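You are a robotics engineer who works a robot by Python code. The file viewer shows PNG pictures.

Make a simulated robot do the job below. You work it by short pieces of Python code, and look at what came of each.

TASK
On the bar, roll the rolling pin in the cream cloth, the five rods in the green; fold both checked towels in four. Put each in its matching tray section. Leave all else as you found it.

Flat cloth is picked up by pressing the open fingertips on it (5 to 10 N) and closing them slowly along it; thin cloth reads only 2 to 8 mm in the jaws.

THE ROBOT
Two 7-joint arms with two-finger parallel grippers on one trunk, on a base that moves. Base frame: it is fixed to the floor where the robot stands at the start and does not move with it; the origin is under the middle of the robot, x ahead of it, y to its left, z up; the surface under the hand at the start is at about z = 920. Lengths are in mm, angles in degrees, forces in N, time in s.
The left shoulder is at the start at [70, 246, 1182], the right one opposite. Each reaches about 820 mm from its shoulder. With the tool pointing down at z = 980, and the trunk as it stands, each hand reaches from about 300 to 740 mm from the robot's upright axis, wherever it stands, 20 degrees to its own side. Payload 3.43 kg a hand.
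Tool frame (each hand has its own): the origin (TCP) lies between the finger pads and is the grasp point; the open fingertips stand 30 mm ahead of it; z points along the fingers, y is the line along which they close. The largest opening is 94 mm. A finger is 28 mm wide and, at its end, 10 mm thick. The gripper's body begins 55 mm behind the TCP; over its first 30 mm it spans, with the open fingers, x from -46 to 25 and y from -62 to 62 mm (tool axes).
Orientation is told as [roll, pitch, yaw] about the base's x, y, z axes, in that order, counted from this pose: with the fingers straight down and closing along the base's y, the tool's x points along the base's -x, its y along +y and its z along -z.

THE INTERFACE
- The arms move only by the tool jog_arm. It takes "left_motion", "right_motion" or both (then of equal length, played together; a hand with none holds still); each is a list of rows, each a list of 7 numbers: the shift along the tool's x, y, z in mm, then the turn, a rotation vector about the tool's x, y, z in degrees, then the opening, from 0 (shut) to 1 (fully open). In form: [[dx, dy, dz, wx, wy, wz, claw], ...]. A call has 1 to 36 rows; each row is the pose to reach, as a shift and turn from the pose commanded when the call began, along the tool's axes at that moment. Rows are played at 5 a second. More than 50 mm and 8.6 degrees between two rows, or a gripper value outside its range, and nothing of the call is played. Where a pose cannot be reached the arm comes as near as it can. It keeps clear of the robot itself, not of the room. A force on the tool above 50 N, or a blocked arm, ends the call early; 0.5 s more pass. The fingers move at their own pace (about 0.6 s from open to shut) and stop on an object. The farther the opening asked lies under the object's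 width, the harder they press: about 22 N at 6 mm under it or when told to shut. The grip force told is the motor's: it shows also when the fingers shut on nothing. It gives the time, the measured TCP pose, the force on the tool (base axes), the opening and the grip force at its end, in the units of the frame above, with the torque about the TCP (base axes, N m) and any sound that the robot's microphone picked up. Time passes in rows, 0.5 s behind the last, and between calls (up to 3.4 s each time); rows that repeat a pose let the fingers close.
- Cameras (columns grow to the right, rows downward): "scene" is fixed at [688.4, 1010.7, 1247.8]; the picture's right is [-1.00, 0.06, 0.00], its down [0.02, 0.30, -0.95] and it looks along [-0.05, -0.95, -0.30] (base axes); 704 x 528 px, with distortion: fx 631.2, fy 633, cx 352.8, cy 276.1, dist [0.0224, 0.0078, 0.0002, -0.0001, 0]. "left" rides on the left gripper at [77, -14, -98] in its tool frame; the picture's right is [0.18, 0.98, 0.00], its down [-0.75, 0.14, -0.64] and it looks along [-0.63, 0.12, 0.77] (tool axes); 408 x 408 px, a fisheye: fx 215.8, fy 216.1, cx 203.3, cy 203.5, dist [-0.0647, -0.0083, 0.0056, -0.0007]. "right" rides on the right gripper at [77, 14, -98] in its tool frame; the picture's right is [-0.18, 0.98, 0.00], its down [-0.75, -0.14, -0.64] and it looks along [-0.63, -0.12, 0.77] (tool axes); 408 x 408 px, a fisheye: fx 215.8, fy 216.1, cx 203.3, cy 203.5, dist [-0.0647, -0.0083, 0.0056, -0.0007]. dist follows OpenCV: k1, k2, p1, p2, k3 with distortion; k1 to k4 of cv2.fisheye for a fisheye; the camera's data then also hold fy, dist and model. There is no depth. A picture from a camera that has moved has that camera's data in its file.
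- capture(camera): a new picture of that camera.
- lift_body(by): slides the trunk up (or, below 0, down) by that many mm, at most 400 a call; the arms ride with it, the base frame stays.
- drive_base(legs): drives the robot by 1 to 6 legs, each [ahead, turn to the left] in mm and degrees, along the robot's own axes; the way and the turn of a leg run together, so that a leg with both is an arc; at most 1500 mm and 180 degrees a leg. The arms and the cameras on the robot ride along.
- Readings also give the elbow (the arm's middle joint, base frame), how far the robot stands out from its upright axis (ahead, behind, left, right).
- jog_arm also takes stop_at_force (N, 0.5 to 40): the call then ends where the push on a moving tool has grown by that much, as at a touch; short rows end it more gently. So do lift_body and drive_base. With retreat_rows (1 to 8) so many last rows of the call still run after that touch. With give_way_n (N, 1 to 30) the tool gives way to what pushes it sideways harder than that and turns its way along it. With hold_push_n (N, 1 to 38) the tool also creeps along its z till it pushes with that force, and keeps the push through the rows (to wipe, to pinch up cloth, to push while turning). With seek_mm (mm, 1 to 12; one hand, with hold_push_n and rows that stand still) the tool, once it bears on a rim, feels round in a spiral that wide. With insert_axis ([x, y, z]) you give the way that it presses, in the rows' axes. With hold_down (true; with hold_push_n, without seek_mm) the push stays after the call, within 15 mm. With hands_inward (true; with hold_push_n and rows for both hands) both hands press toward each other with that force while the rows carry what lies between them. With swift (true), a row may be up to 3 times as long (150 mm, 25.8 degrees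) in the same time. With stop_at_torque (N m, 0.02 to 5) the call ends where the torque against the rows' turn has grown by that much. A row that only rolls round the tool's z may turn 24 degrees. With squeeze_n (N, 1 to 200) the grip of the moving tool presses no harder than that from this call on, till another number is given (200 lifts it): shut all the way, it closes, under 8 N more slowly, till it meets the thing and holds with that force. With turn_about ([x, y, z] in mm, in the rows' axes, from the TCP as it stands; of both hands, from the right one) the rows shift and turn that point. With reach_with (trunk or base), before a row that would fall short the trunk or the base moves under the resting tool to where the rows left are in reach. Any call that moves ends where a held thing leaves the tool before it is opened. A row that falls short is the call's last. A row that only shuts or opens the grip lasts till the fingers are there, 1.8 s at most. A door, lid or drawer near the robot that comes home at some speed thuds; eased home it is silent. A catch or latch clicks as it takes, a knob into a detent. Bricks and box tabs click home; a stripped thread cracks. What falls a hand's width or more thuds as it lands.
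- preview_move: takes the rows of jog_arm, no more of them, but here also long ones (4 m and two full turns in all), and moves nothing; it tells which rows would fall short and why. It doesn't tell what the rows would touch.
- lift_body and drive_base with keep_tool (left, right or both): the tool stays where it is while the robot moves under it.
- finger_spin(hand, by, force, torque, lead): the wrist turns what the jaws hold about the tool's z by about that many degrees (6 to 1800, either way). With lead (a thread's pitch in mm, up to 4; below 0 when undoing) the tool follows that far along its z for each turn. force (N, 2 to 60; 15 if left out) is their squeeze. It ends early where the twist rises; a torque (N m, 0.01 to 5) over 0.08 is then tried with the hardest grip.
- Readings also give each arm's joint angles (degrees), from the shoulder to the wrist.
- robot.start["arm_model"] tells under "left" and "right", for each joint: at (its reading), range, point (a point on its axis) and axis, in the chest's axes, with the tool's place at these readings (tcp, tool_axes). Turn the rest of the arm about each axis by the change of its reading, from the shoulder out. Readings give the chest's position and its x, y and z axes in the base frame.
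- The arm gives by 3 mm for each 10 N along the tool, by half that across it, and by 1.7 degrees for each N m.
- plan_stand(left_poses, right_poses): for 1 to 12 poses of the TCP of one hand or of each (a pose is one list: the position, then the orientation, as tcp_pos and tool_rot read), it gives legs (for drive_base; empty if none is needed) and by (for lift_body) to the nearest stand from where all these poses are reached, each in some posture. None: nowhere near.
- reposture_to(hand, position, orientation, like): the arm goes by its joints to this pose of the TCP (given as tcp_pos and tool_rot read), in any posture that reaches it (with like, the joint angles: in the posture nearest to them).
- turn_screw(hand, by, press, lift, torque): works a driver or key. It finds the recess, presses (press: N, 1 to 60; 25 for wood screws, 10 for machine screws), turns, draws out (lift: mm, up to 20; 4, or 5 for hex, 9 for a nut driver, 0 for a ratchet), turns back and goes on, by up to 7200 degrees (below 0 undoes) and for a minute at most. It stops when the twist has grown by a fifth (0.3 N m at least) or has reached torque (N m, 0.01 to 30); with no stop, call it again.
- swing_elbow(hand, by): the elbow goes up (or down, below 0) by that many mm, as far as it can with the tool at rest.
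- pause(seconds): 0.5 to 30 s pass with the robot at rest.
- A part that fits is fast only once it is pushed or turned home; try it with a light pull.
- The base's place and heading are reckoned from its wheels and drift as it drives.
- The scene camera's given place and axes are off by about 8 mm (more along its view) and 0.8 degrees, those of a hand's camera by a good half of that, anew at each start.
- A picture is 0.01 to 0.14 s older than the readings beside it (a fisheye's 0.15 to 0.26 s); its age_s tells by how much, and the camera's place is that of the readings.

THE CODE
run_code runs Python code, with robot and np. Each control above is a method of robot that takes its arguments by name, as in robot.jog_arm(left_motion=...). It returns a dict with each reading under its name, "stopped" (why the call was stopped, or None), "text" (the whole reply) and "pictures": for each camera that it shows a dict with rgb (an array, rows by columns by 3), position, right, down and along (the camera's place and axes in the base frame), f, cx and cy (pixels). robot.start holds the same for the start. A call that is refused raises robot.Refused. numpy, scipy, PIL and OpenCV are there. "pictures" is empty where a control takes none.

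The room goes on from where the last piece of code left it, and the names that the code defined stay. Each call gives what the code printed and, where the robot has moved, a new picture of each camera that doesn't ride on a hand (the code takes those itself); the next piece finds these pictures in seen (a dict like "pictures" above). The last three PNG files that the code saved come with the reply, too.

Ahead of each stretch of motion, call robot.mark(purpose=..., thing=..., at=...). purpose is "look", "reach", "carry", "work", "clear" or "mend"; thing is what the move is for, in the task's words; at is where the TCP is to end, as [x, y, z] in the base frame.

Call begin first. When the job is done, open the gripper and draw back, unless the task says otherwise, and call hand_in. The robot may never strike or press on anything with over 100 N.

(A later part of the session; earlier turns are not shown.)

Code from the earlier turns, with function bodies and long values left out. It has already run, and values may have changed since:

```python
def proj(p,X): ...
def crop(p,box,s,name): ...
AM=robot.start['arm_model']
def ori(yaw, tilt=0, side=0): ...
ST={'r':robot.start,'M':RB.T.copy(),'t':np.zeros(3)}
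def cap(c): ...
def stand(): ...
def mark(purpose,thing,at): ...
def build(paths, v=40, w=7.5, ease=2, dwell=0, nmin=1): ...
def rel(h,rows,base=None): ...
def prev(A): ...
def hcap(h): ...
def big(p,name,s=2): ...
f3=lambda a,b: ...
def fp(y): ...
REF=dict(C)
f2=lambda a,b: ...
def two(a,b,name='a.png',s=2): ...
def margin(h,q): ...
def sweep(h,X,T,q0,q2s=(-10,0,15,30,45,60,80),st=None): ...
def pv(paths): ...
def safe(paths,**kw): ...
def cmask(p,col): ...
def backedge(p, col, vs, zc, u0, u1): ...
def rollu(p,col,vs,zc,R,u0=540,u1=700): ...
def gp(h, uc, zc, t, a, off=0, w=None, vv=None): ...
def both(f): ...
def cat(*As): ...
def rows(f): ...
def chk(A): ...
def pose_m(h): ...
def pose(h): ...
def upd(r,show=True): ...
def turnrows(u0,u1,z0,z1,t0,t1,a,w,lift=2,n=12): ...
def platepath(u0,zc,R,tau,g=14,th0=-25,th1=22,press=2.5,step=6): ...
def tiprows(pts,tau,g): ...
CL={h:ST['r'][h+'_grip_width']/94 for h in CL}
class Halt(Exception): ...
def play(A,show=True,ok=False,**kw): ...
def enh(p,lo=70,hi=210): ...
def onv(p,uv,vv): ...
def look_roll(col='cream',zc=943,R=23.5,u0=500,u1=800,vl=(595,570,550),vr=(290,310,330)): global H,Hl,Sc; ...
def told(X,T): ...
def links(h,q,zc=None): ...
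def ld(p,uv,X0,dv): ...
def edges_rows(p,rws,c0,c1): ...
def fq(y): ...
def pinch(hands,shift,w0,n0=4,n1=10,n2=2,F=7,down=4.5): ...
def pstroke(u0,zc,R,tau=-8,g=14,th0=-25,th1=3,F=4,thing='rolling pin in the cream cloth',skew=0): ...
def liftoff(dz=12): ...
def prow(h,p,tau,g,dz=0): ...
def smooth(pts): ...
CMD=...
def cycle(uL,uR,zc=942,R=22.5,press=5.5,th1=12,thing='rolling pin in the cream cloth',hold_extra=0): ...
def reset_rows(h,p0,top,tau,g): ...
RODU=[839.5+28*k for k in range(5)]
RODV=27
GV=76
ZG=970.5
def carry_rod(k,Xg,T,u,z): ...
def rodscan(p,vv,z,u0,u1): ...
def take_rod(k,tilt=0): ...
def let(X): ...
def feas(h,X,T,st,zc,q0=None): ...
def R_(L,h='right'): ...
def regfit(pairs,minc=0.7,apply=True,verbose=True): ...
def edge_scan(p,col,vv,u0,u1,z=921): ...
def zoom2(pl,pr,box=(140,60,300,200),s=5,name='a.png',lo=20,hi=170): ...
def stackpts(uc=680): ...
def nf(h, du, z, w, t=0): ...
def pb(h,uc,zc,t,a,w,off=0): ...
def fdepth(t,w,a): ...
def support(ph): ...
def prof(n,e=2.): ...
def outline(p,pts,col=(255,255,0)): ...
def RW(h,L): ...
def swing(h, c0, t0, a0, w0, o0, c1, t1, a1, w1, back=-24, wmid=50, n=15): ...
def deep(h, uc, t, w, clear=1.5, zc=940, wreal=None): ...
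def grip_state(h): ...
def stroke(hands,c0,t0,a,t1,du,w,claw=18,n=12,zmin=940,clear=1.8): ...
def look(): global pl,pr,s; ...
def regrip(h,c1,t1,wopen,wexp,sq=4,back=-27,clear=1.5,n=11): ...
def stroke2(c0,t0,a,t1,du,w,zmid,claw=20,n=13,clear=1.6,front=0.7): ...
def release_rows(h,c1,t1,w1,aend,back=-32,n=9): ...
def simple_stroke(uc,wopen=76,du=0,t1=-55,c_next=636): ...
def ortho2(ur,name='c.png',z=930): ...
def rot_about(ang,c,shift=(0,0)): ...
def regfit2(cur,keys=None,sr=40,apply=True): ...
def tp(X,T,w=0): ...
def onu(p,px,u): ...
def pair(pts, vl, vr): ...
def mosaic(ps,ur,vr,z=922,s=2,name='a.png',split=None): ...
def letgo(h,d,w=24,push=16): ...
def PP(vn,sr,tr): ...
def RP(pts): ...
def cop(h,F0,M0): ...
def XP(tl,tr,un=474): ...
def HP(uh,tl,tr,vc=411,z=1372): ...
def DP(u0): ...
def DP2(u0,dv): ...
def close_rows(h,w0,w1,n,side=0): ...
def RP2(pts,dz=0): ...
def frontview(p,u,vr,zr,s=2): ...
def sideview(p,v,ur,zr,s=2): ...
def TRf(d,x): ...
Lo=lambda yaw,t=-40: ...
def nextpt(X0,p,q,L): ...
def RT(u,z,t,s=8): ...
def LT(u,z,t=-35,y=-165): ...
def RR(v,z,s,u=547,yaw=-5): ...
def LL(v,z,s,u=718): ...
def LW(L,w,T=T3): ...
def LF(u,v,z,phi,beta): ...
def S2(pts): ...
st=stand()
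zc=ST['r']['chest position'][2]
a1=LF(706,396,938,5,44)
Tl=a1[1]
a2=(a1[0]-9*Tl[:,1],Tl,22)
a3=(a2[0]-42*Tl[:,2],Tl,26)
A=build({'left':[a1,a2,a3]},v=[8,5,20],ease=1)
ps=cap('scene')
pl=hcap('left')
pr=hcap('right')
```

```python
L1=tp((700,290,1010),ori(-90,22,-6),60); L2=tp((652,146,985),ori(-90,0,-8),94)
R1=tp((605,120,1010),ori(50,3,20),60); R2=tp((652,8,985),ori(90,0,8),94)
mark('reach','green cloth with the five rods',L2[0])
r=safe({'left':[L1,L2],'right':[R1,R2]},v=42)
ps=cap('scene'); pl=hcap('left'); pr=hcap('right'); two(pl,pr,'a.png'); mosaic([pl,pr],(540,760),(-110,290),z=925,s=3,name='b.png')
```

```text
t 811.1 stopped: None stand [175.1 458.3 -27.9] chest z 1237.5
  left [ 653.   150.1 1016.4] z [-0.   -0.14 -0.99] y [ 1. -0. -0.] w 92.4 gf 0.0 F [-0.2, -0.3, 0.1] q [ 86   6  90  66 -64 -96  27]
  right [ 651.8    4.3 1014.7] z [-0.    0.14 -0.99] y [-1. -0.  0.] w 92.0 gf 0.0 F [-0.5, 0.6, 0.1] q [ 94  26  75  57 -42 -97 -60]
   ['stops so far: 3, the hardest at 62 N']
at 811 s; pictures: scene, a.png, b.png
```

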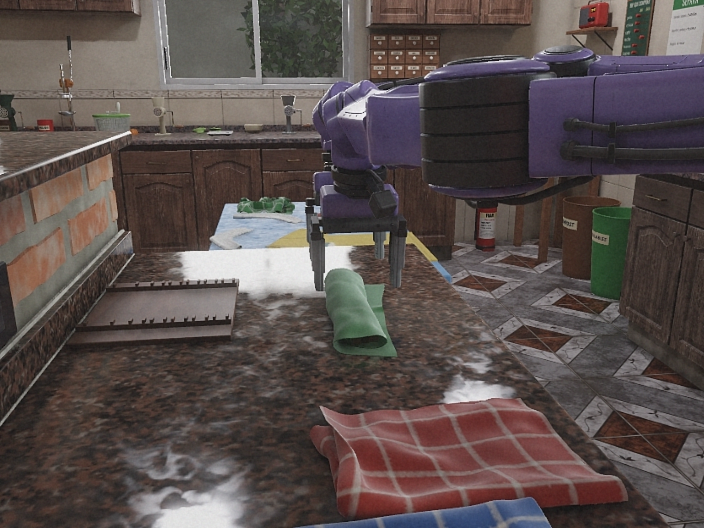

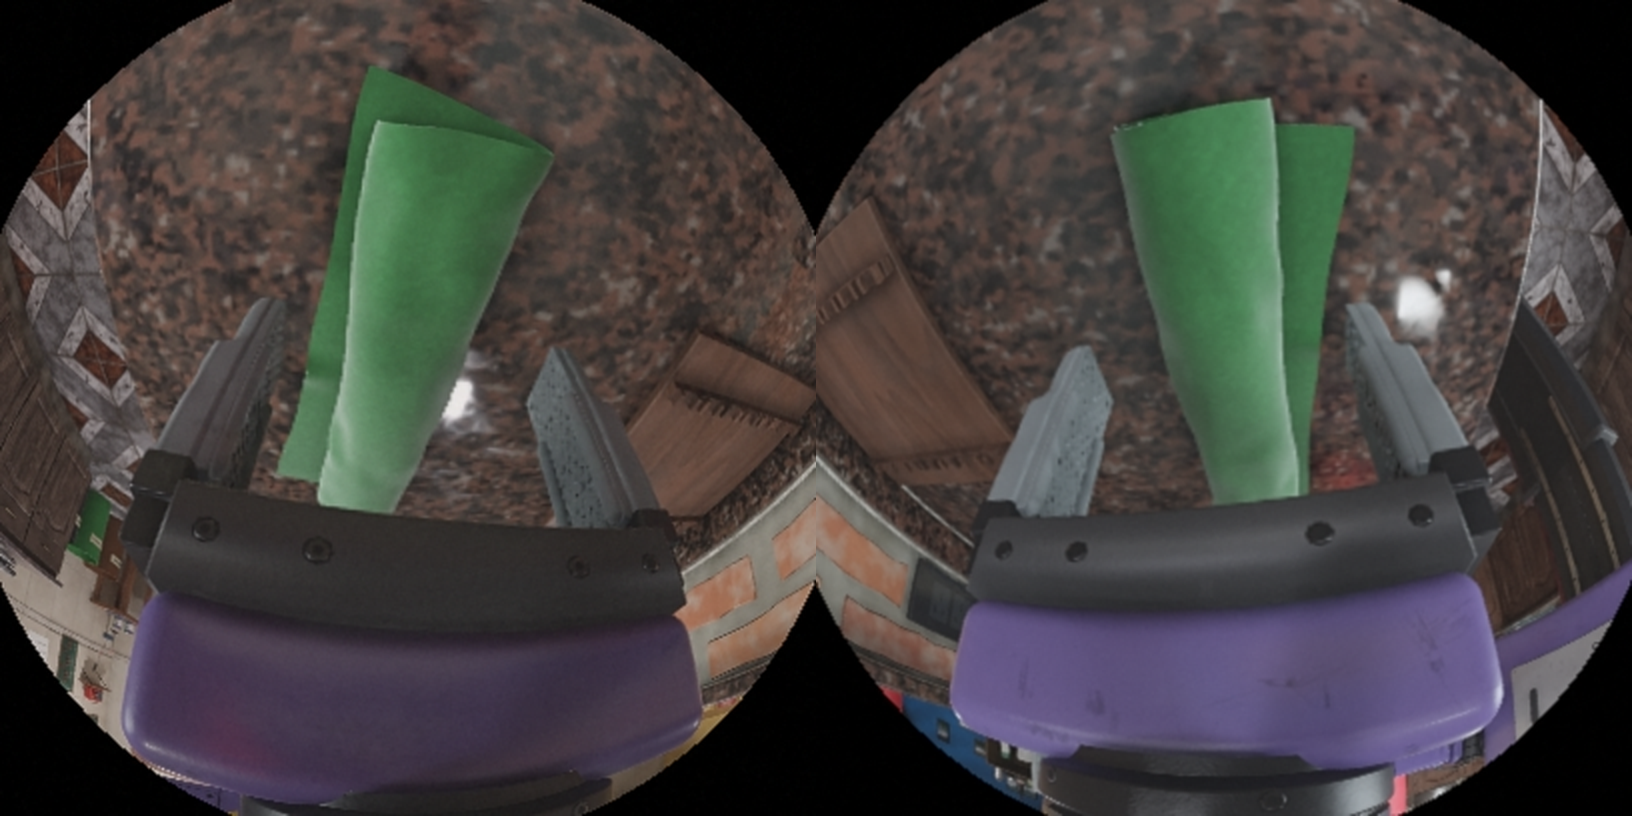

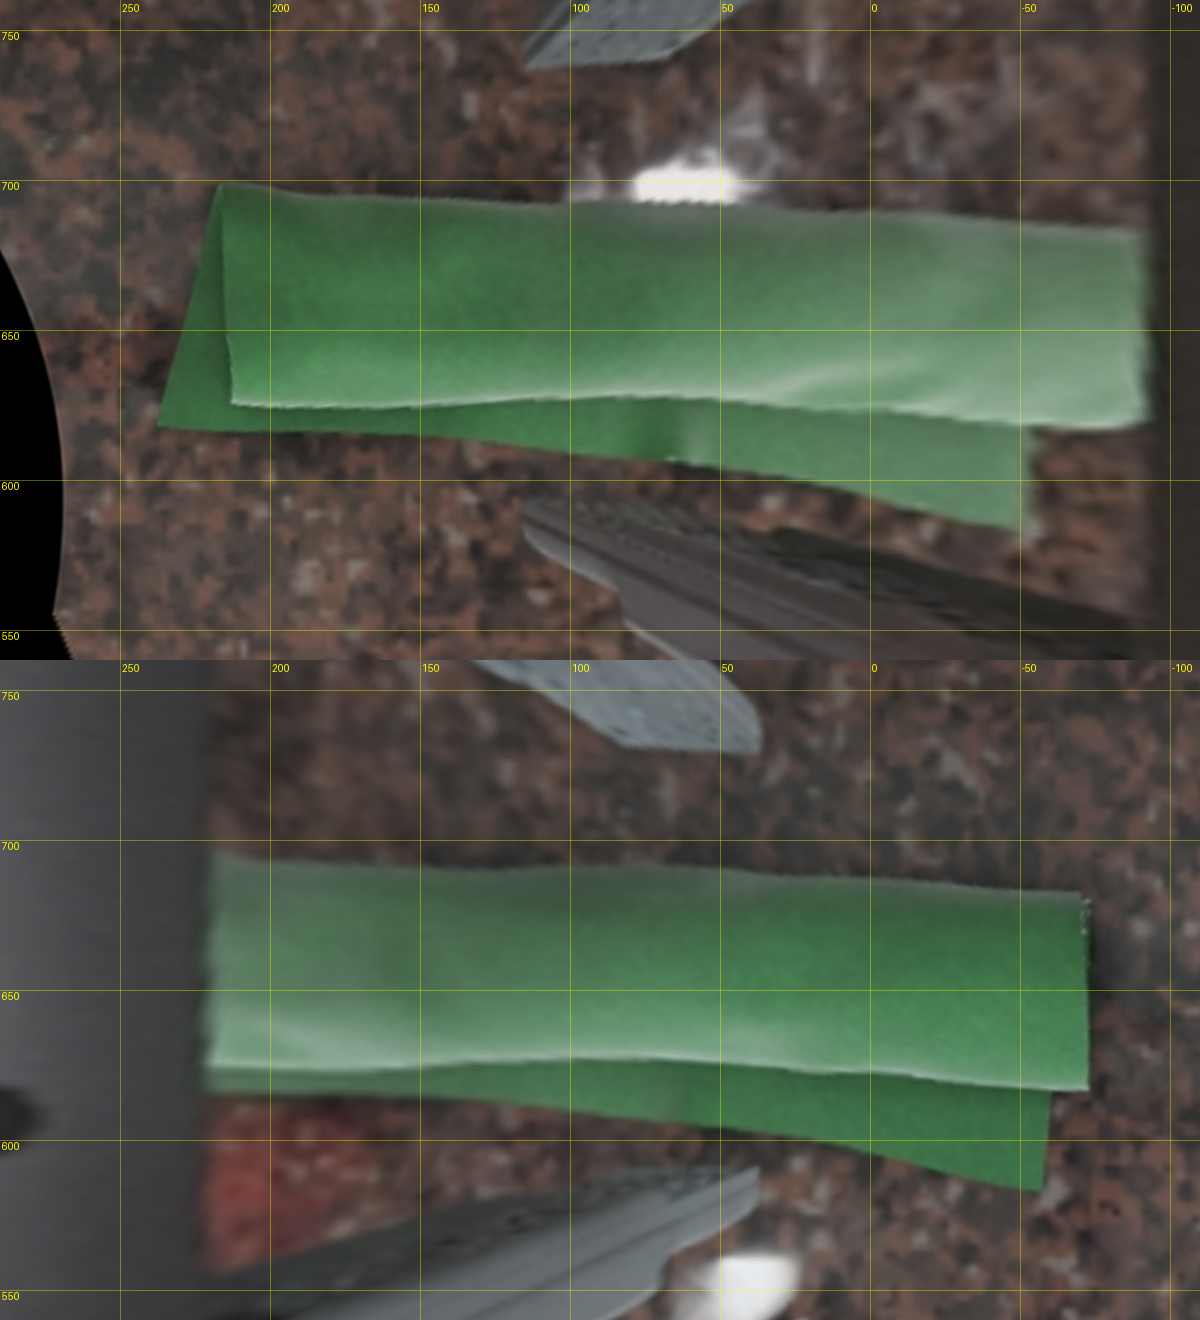

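```python
Lg=tp((657,144,924.5),ori(-90,0,-8),92); Rg=tp((655,9,924.5),ori(90,0,8),92)
mark('reach','green cloth with the five rods',Lg[0])
A=build({'left':[(Lg[0]+[0,0,22],Lg[1],92),Lg],'right':[(Rg[0]+[0,0,22],Rg[1],92),Rg]},v=[20,11],ease=1)
for h,g_ in (('left',Lg),('right',Rg)):
    A[h]+=[(g_[0]+[0,0,0.02*k],g_[1],w_/94) for k,w_ in enumerate((80,68,56,44,32,18,0,0),1)]
if chk(A): r=play(A,squeeze_n=5)
ps=cap('scene'); pl=hcap('left'); pr=hcap('right'); two(pl,pr,'a.png'); crop(ps,(270,230,450,380),6,'b.png')
```

```text
t 822.4 stopped: None stand [175.1 458.3 -27.9] chest z 1238.1
  left [656.1 148.1 955.1] z [ 0.   -0.14 -0.99] y [1. 0. 0.] w 37.8 gf 5.7 F [-1.7, -1.8, 1.7] q [ 81   4  87  61 -70 -89  22]
  right [655.5   4.7 956. ] z [ 0.    0.14 -0.99] y [-1.  0. -0.] w 39.0 gf 4.2 F [2.0, 0.5, 2.4] q [ 88  23  73  52 -45 -90 -65]
   ['stops so far: 3, the hardest at 62 N']
at 822 s; pictures: scene, a.png, b.png
```

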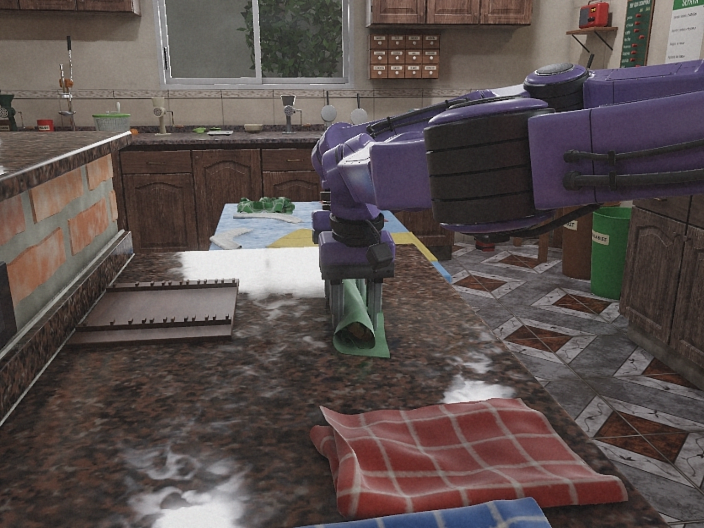

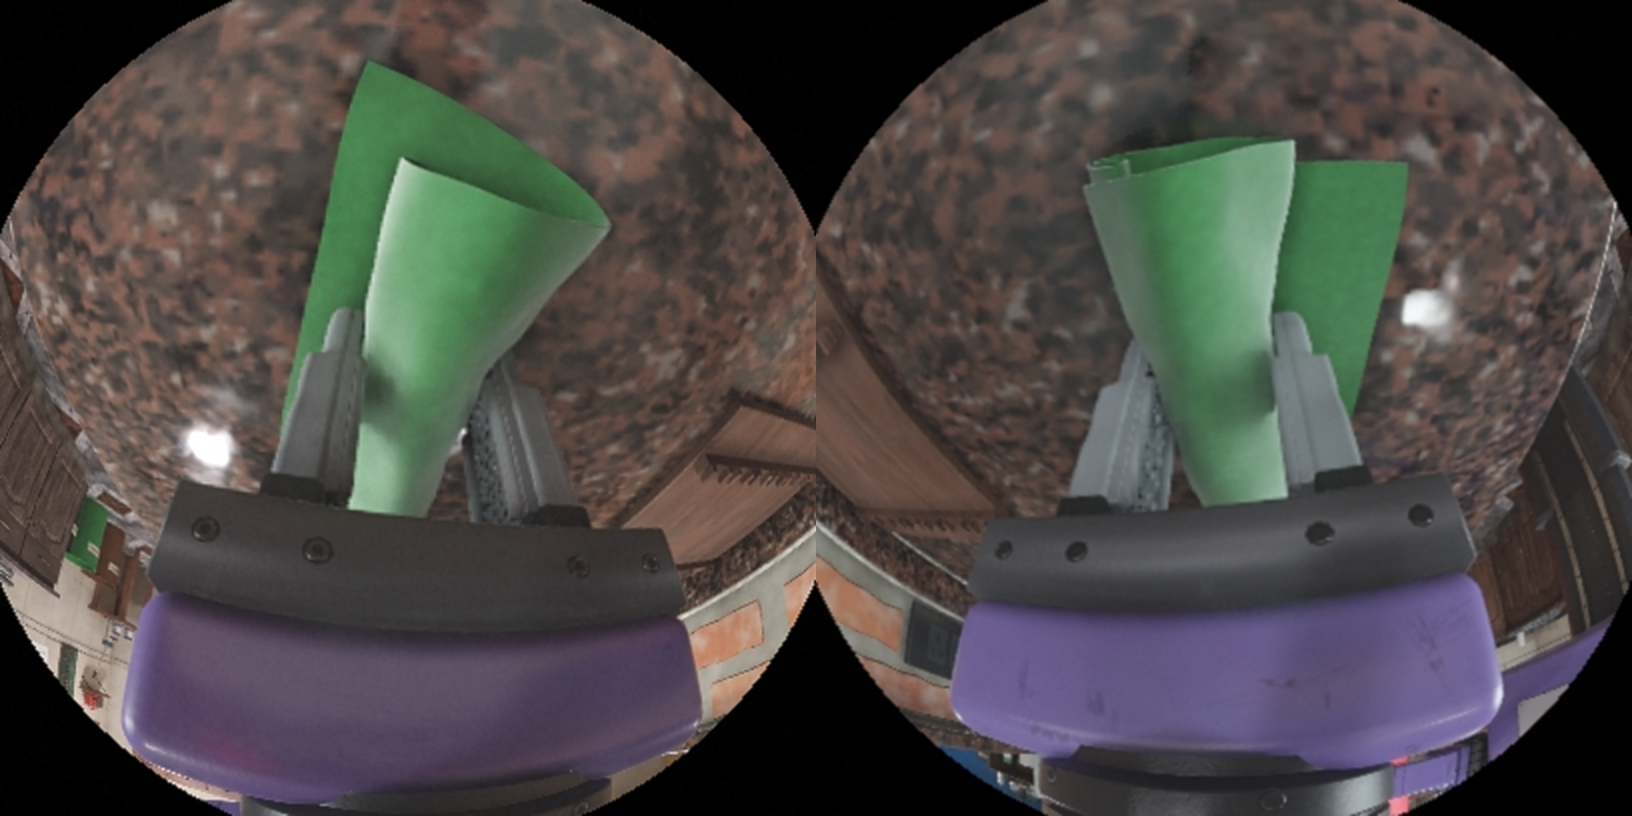

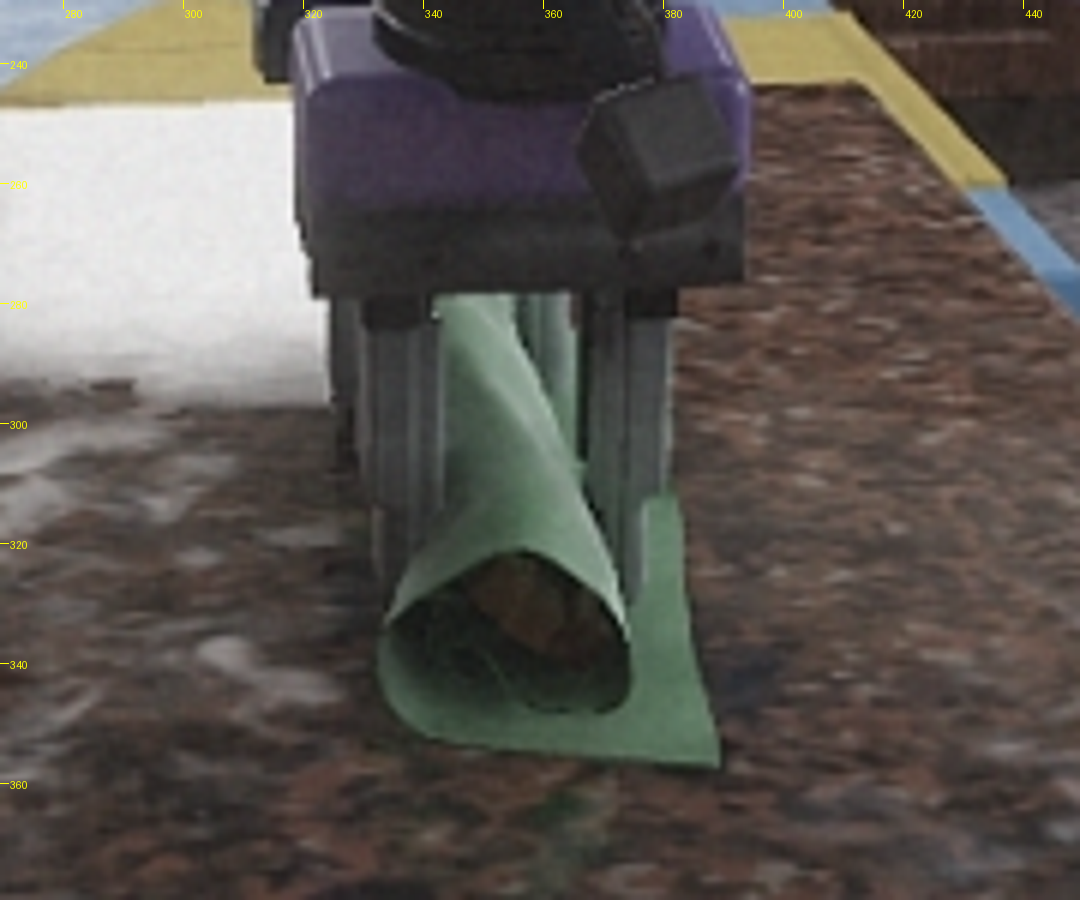

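```python
Lg=tp((657,144,975),ori(-90,0,-8),0); Rg=tp((655,9,975),ori(90,0,8),0)
mark('carry','green cloth with the five rods',Lg[0])
r=safe({'left':[Lg],'right':[Rg]},v=12)
ps=cap('scene'); pl=hcap('left'); pr=hcap('right'); two(pl,pr,'a.png'); crop(ps,(270,200,450,370),6,'b.png')
```

```text
t 824.4 stopped: stopped in row 7 (left hand): the held thing left the tool; the commanded pose is now the measured one stand [175.1 458.3 -27.9] chest z 1239.6
  left [657.4 148.  999.9] z [ 0.   -0.14 -0.99] y [1. 0. 0.] w 15.0 gf 0.1 F [0.0, -1.1, 0.6] q [ 84   5  90  64 -66 -94  25]
  right [654.9   4.8 999.7] z [-0.    0.14 -0.99] y [-1. -0.  0.] w 16.4 gf 0.0 F [-0.5, -0.1, -0.2] q [ 92  24  75  55 -43 -95 -61]
   ['stops so far: 3, the hardest at 62 N']
Traceback (most recent call last):
  File "code322", line 4, in <module>
    r=safe({'left':[Lg],'right':[Rg]},v=12)
  File "code27", line 6, in safe
    return play(A,**kw)
  File "code40", line 9, in play
    raise Halt(r['stopped'] or 'fell short')
Halt: stopped in row 7 (left hand): the held thing left the tool; the commanded pose is now the measured one
at 824 s; pictures: scene
```

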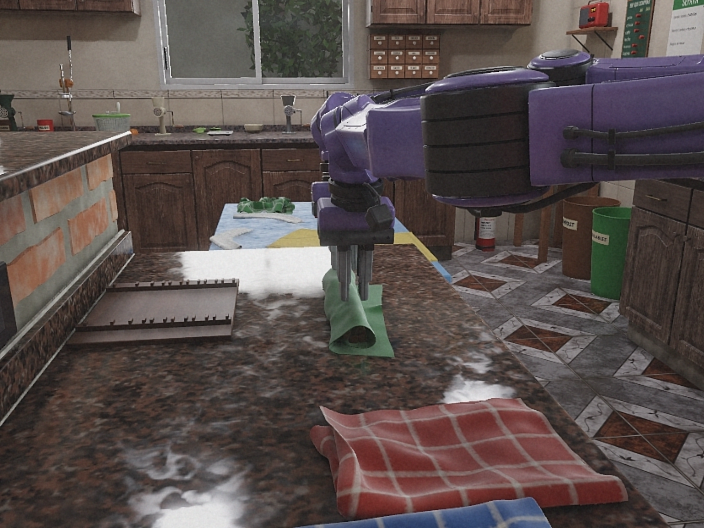

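```python
ps=cap('scene'); pl=hcap('left'); pr=hcap('right'); two(pl,pr,'a.png'); crop(ps,(270,220,450,370),7,'b.png'); mosaic([pl,pr],(540,760),(-110,290),z=925,s=3,name='c.png')
```

```text
at 825 s; pictures: a.png, b.png, c.png
```

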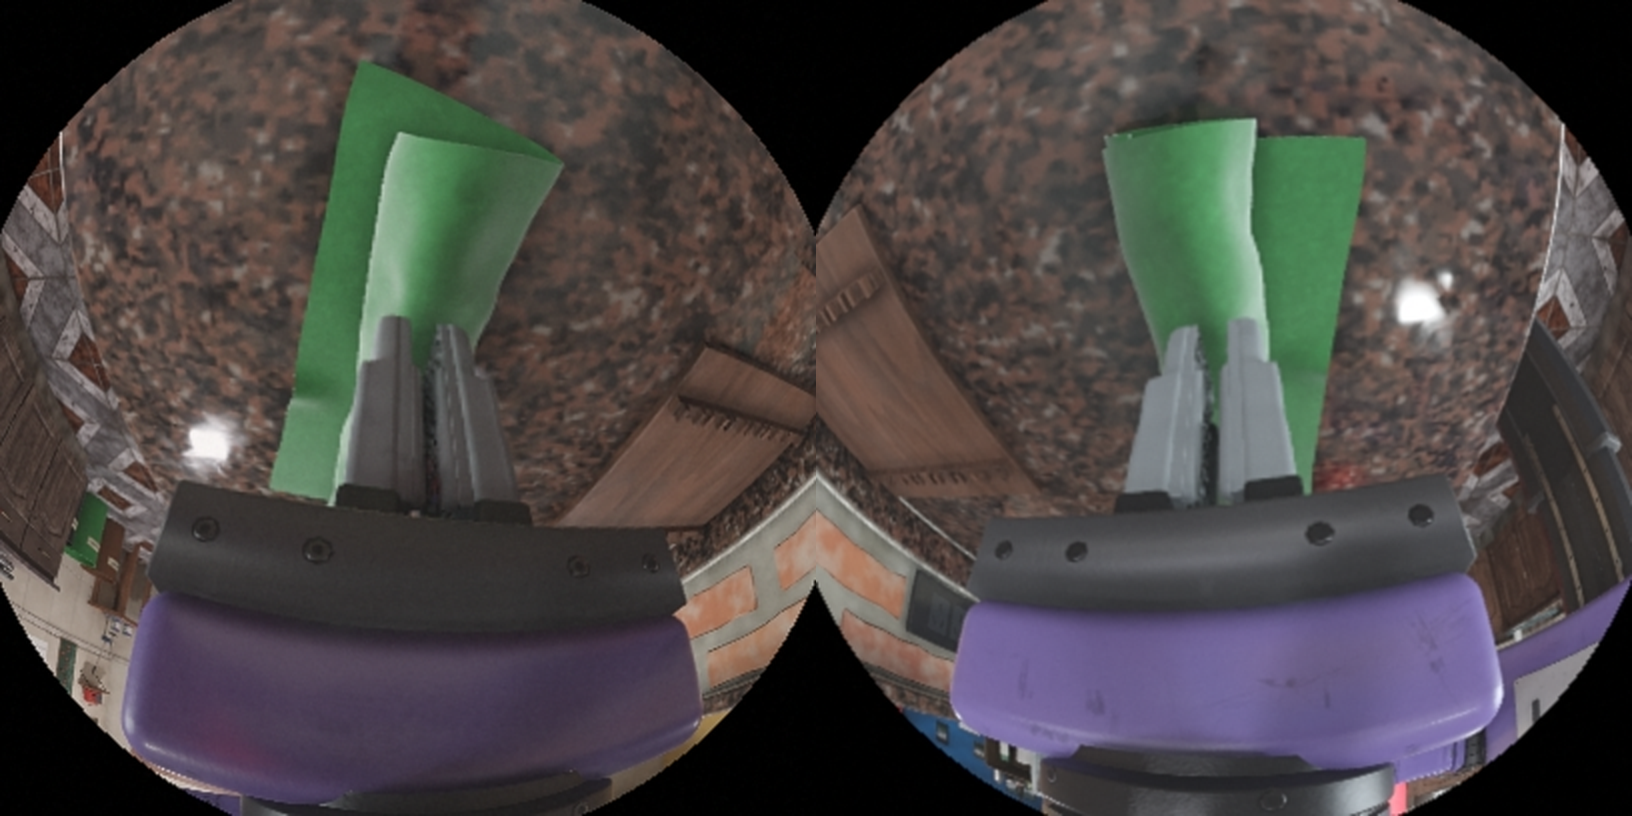

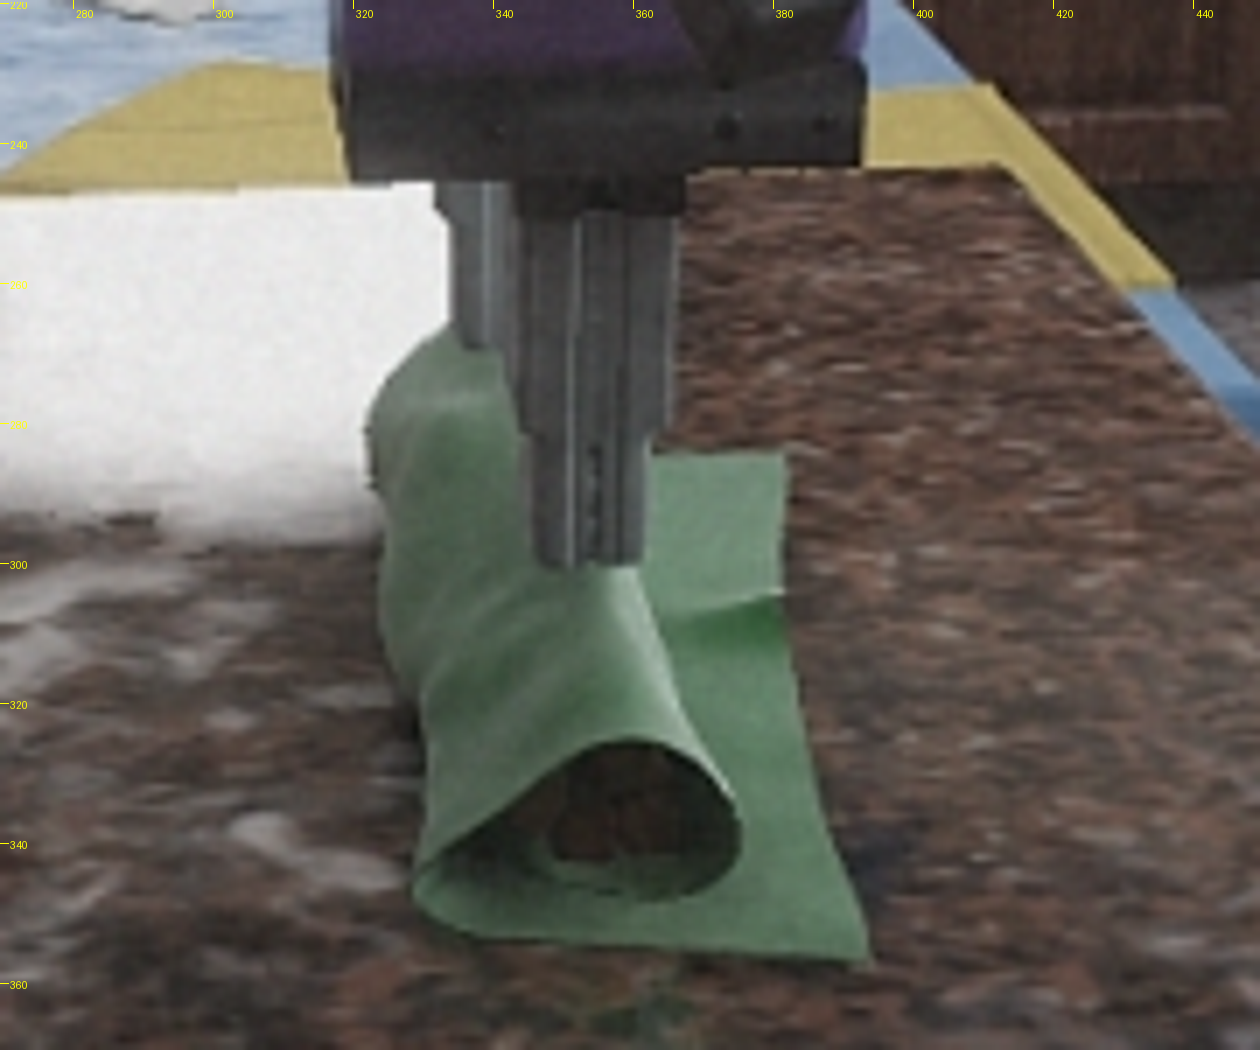

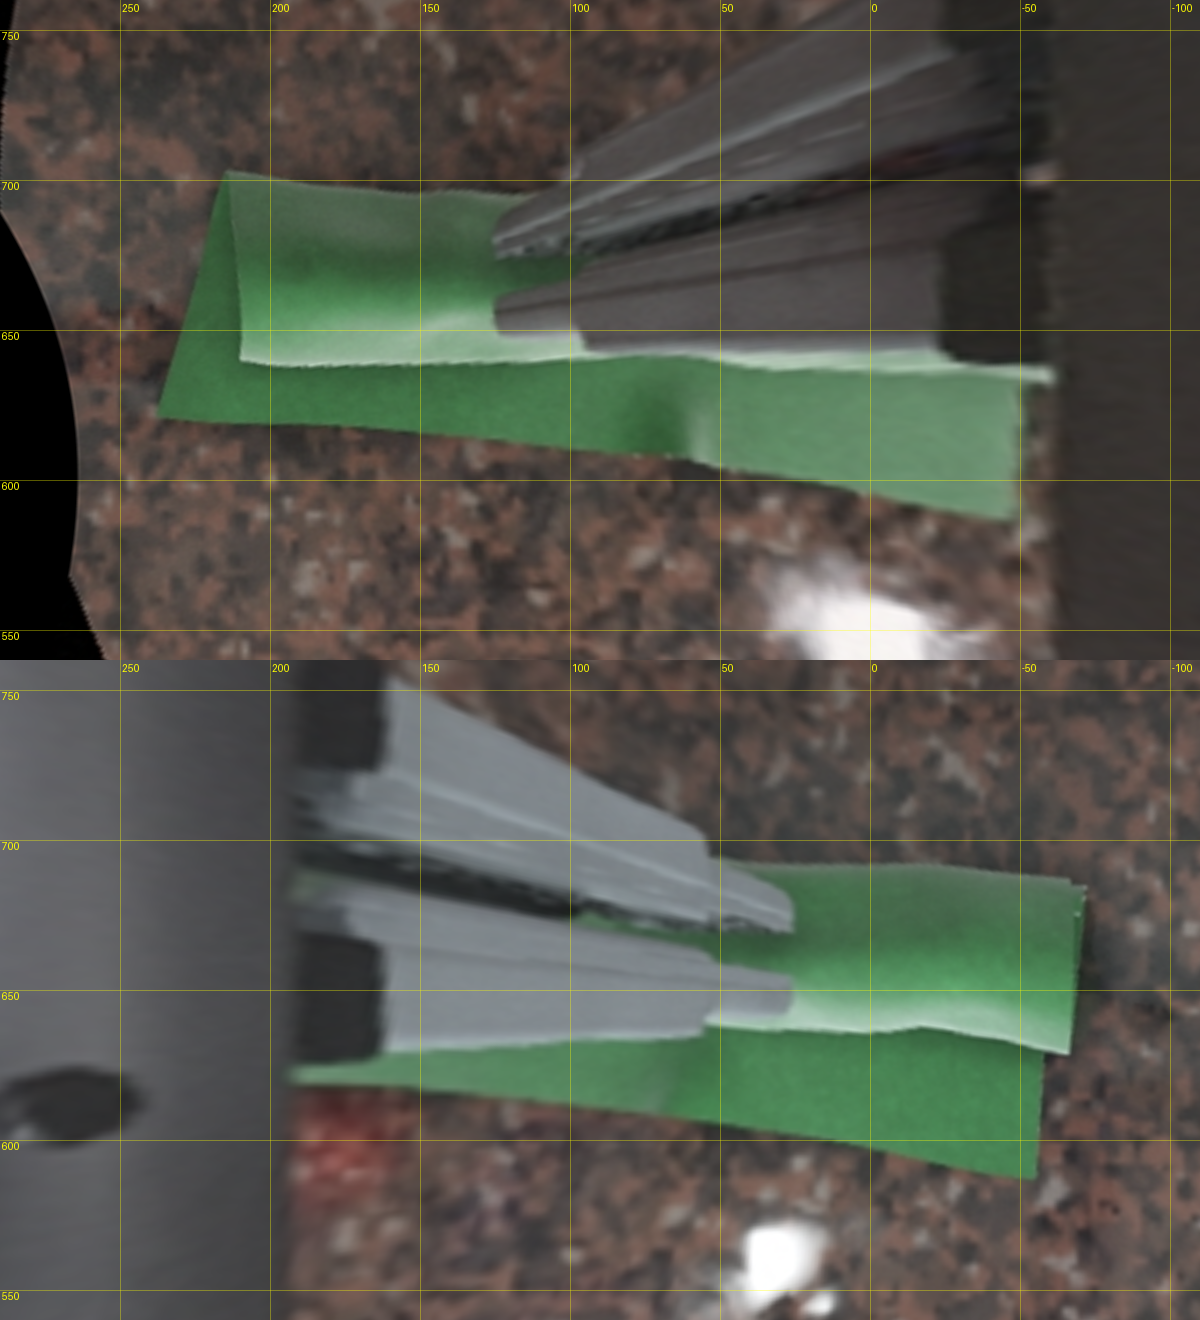

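```python
mosaic([REF['R0'],REF['S']],(800,1000),(-160,220),z=940,s=3,name='a.png')
```

```text
at 825 s; pictures: a.png
```

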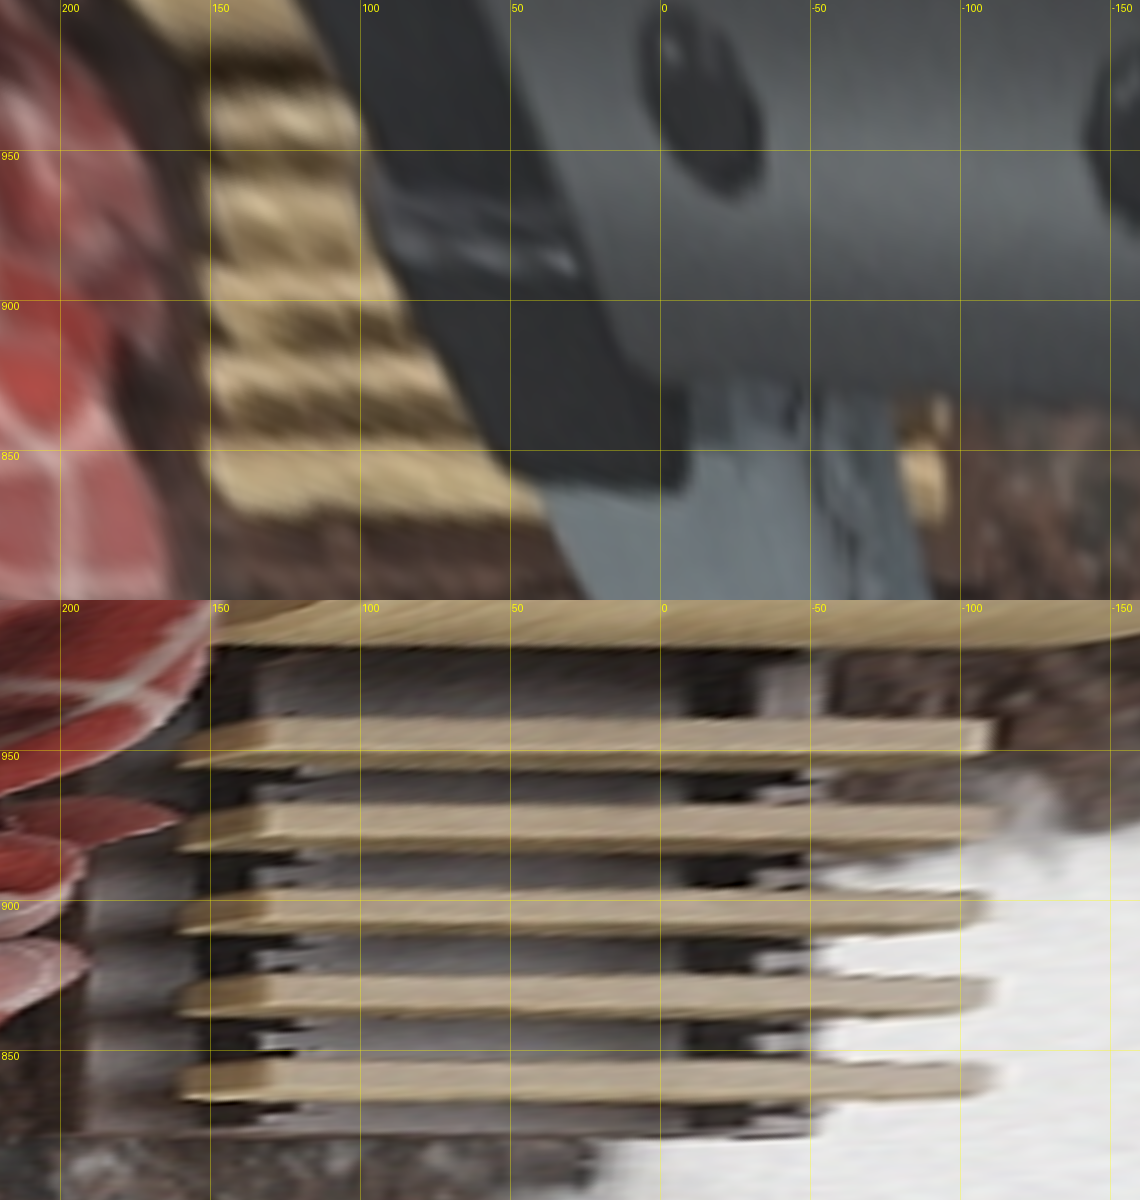

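```python
p=REF['S']; print(proj(p,np.array([840,147,940.])),proj(p,np.array([951,147,940.])))
crop(p,(100,285,250,345),10,'a.png')
print([ (k,type(globals()[k])) for k in ('Ha','Hb','H1','Hl','Hl2','Hl3','pl0','pr0','pb') ])
crop(pl,(150,20,330,200),6,'b.png')
```

```text
[218.23 322.75] [132.2  326.99]
[('Ha', <class 'dict'>), ('Hb', <class 'dict'>), ('H1', <class 'dict'>), ('Hl', <class 'dict'>), ('Hl2', <class 'dict'>), ('Hl3', <class 'dict'>), ('pl0', <class 'dict'>), ('pr0', <class 'dict'>), ('pb', <class 'function'>)]
at 825 s; pictures: a.png, b.png
```

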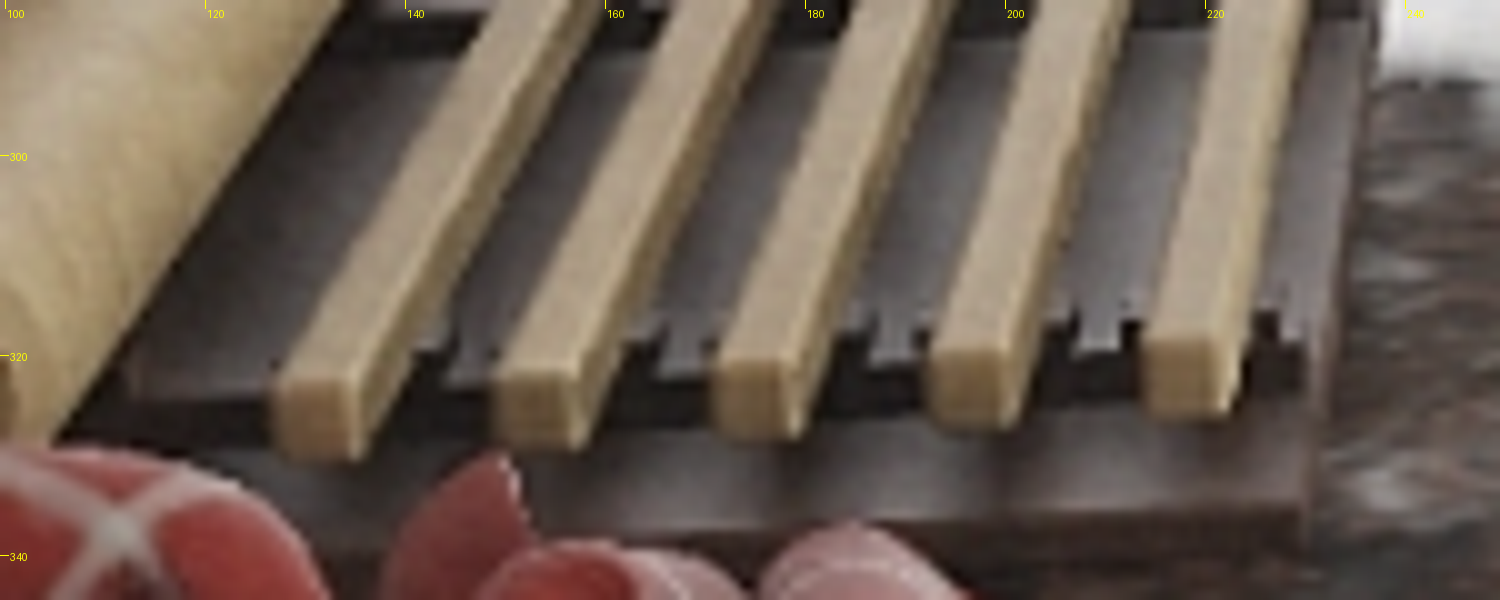

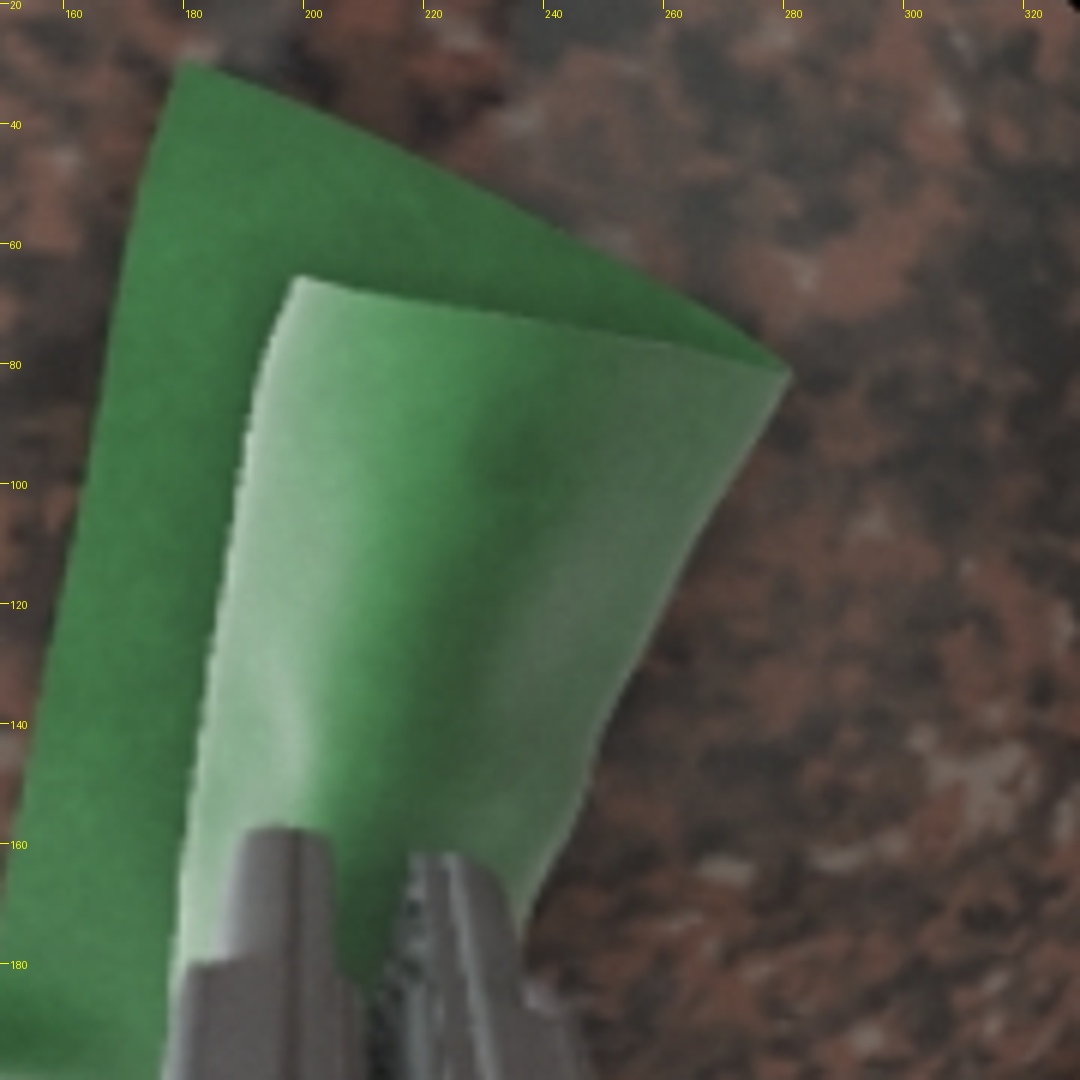

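```python
CMD['left']=CMD['right']=None
CL['left']=ST['r']['left_grip_width']/94; CL['right']=ST['r']['right_grip_width']/94
TGL=ori(-90,0,-3.5); TGR=ori(90,0,3.5)
def GP(ul,ur,z,w): return tp((ul,154,z),TGL,w),tp((ur,-3,z),TGR,w)
a=GP(667,663,972,78); b=GP(667,663,940,78); c=GP(667,663,922.6,78)
mark('mend','green cloth with the five rods',c[0][0])
A=build({'left':[a[0],b[0],c[0]],'right':[a[1],b[1],c[1]]},v=[12,16,9],ease=1)
for w_,du in ((69,2.5),(60,5.5),(51,8.5),(42,11),(30,11.3),(15,11.6),(0,11.9),(0,12)):
    g=GP(667-du,663-du,922.6,w_)
    A['left'].append((g[0][0],g[0][1],w_/94)); A['right'].append((g[1][0],g[1][1],w_/94))
if chk(A): r=play(A,squeeze_n=12)
ps=cap('scene'); pl=hcap('left'); pr=hcap('right'); two(pl,pr,'a.png'); crop(ps,(290,260,420,370),9,'b.png')
```

```text
t 829.3 stopped: None stand [175.1 458.3 -27.9] chest z 1238.9
  left [655.3 155.9 953. ] z [-0.01 -0.06 -1.  ] y [ 1.   -0.01 -0.01] w 35.8 gf 10.8 F [-1.3, 0.1, 2.2] q [ 81   2  86  58 -67 -94  23]
  right [651.5  -5.1 953. ] z [ 0.    0.06 -1.  ] y [-1.  0. -0.] w 39.0 gf 11.3 F [1.4, -1.2, 0.5] q [ 90  24  70  55 -49 -88 -63]
   ['stops so far: 3, the hardest at 62 N']
at 829 s; pictures: scene, a.png, b.png
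```

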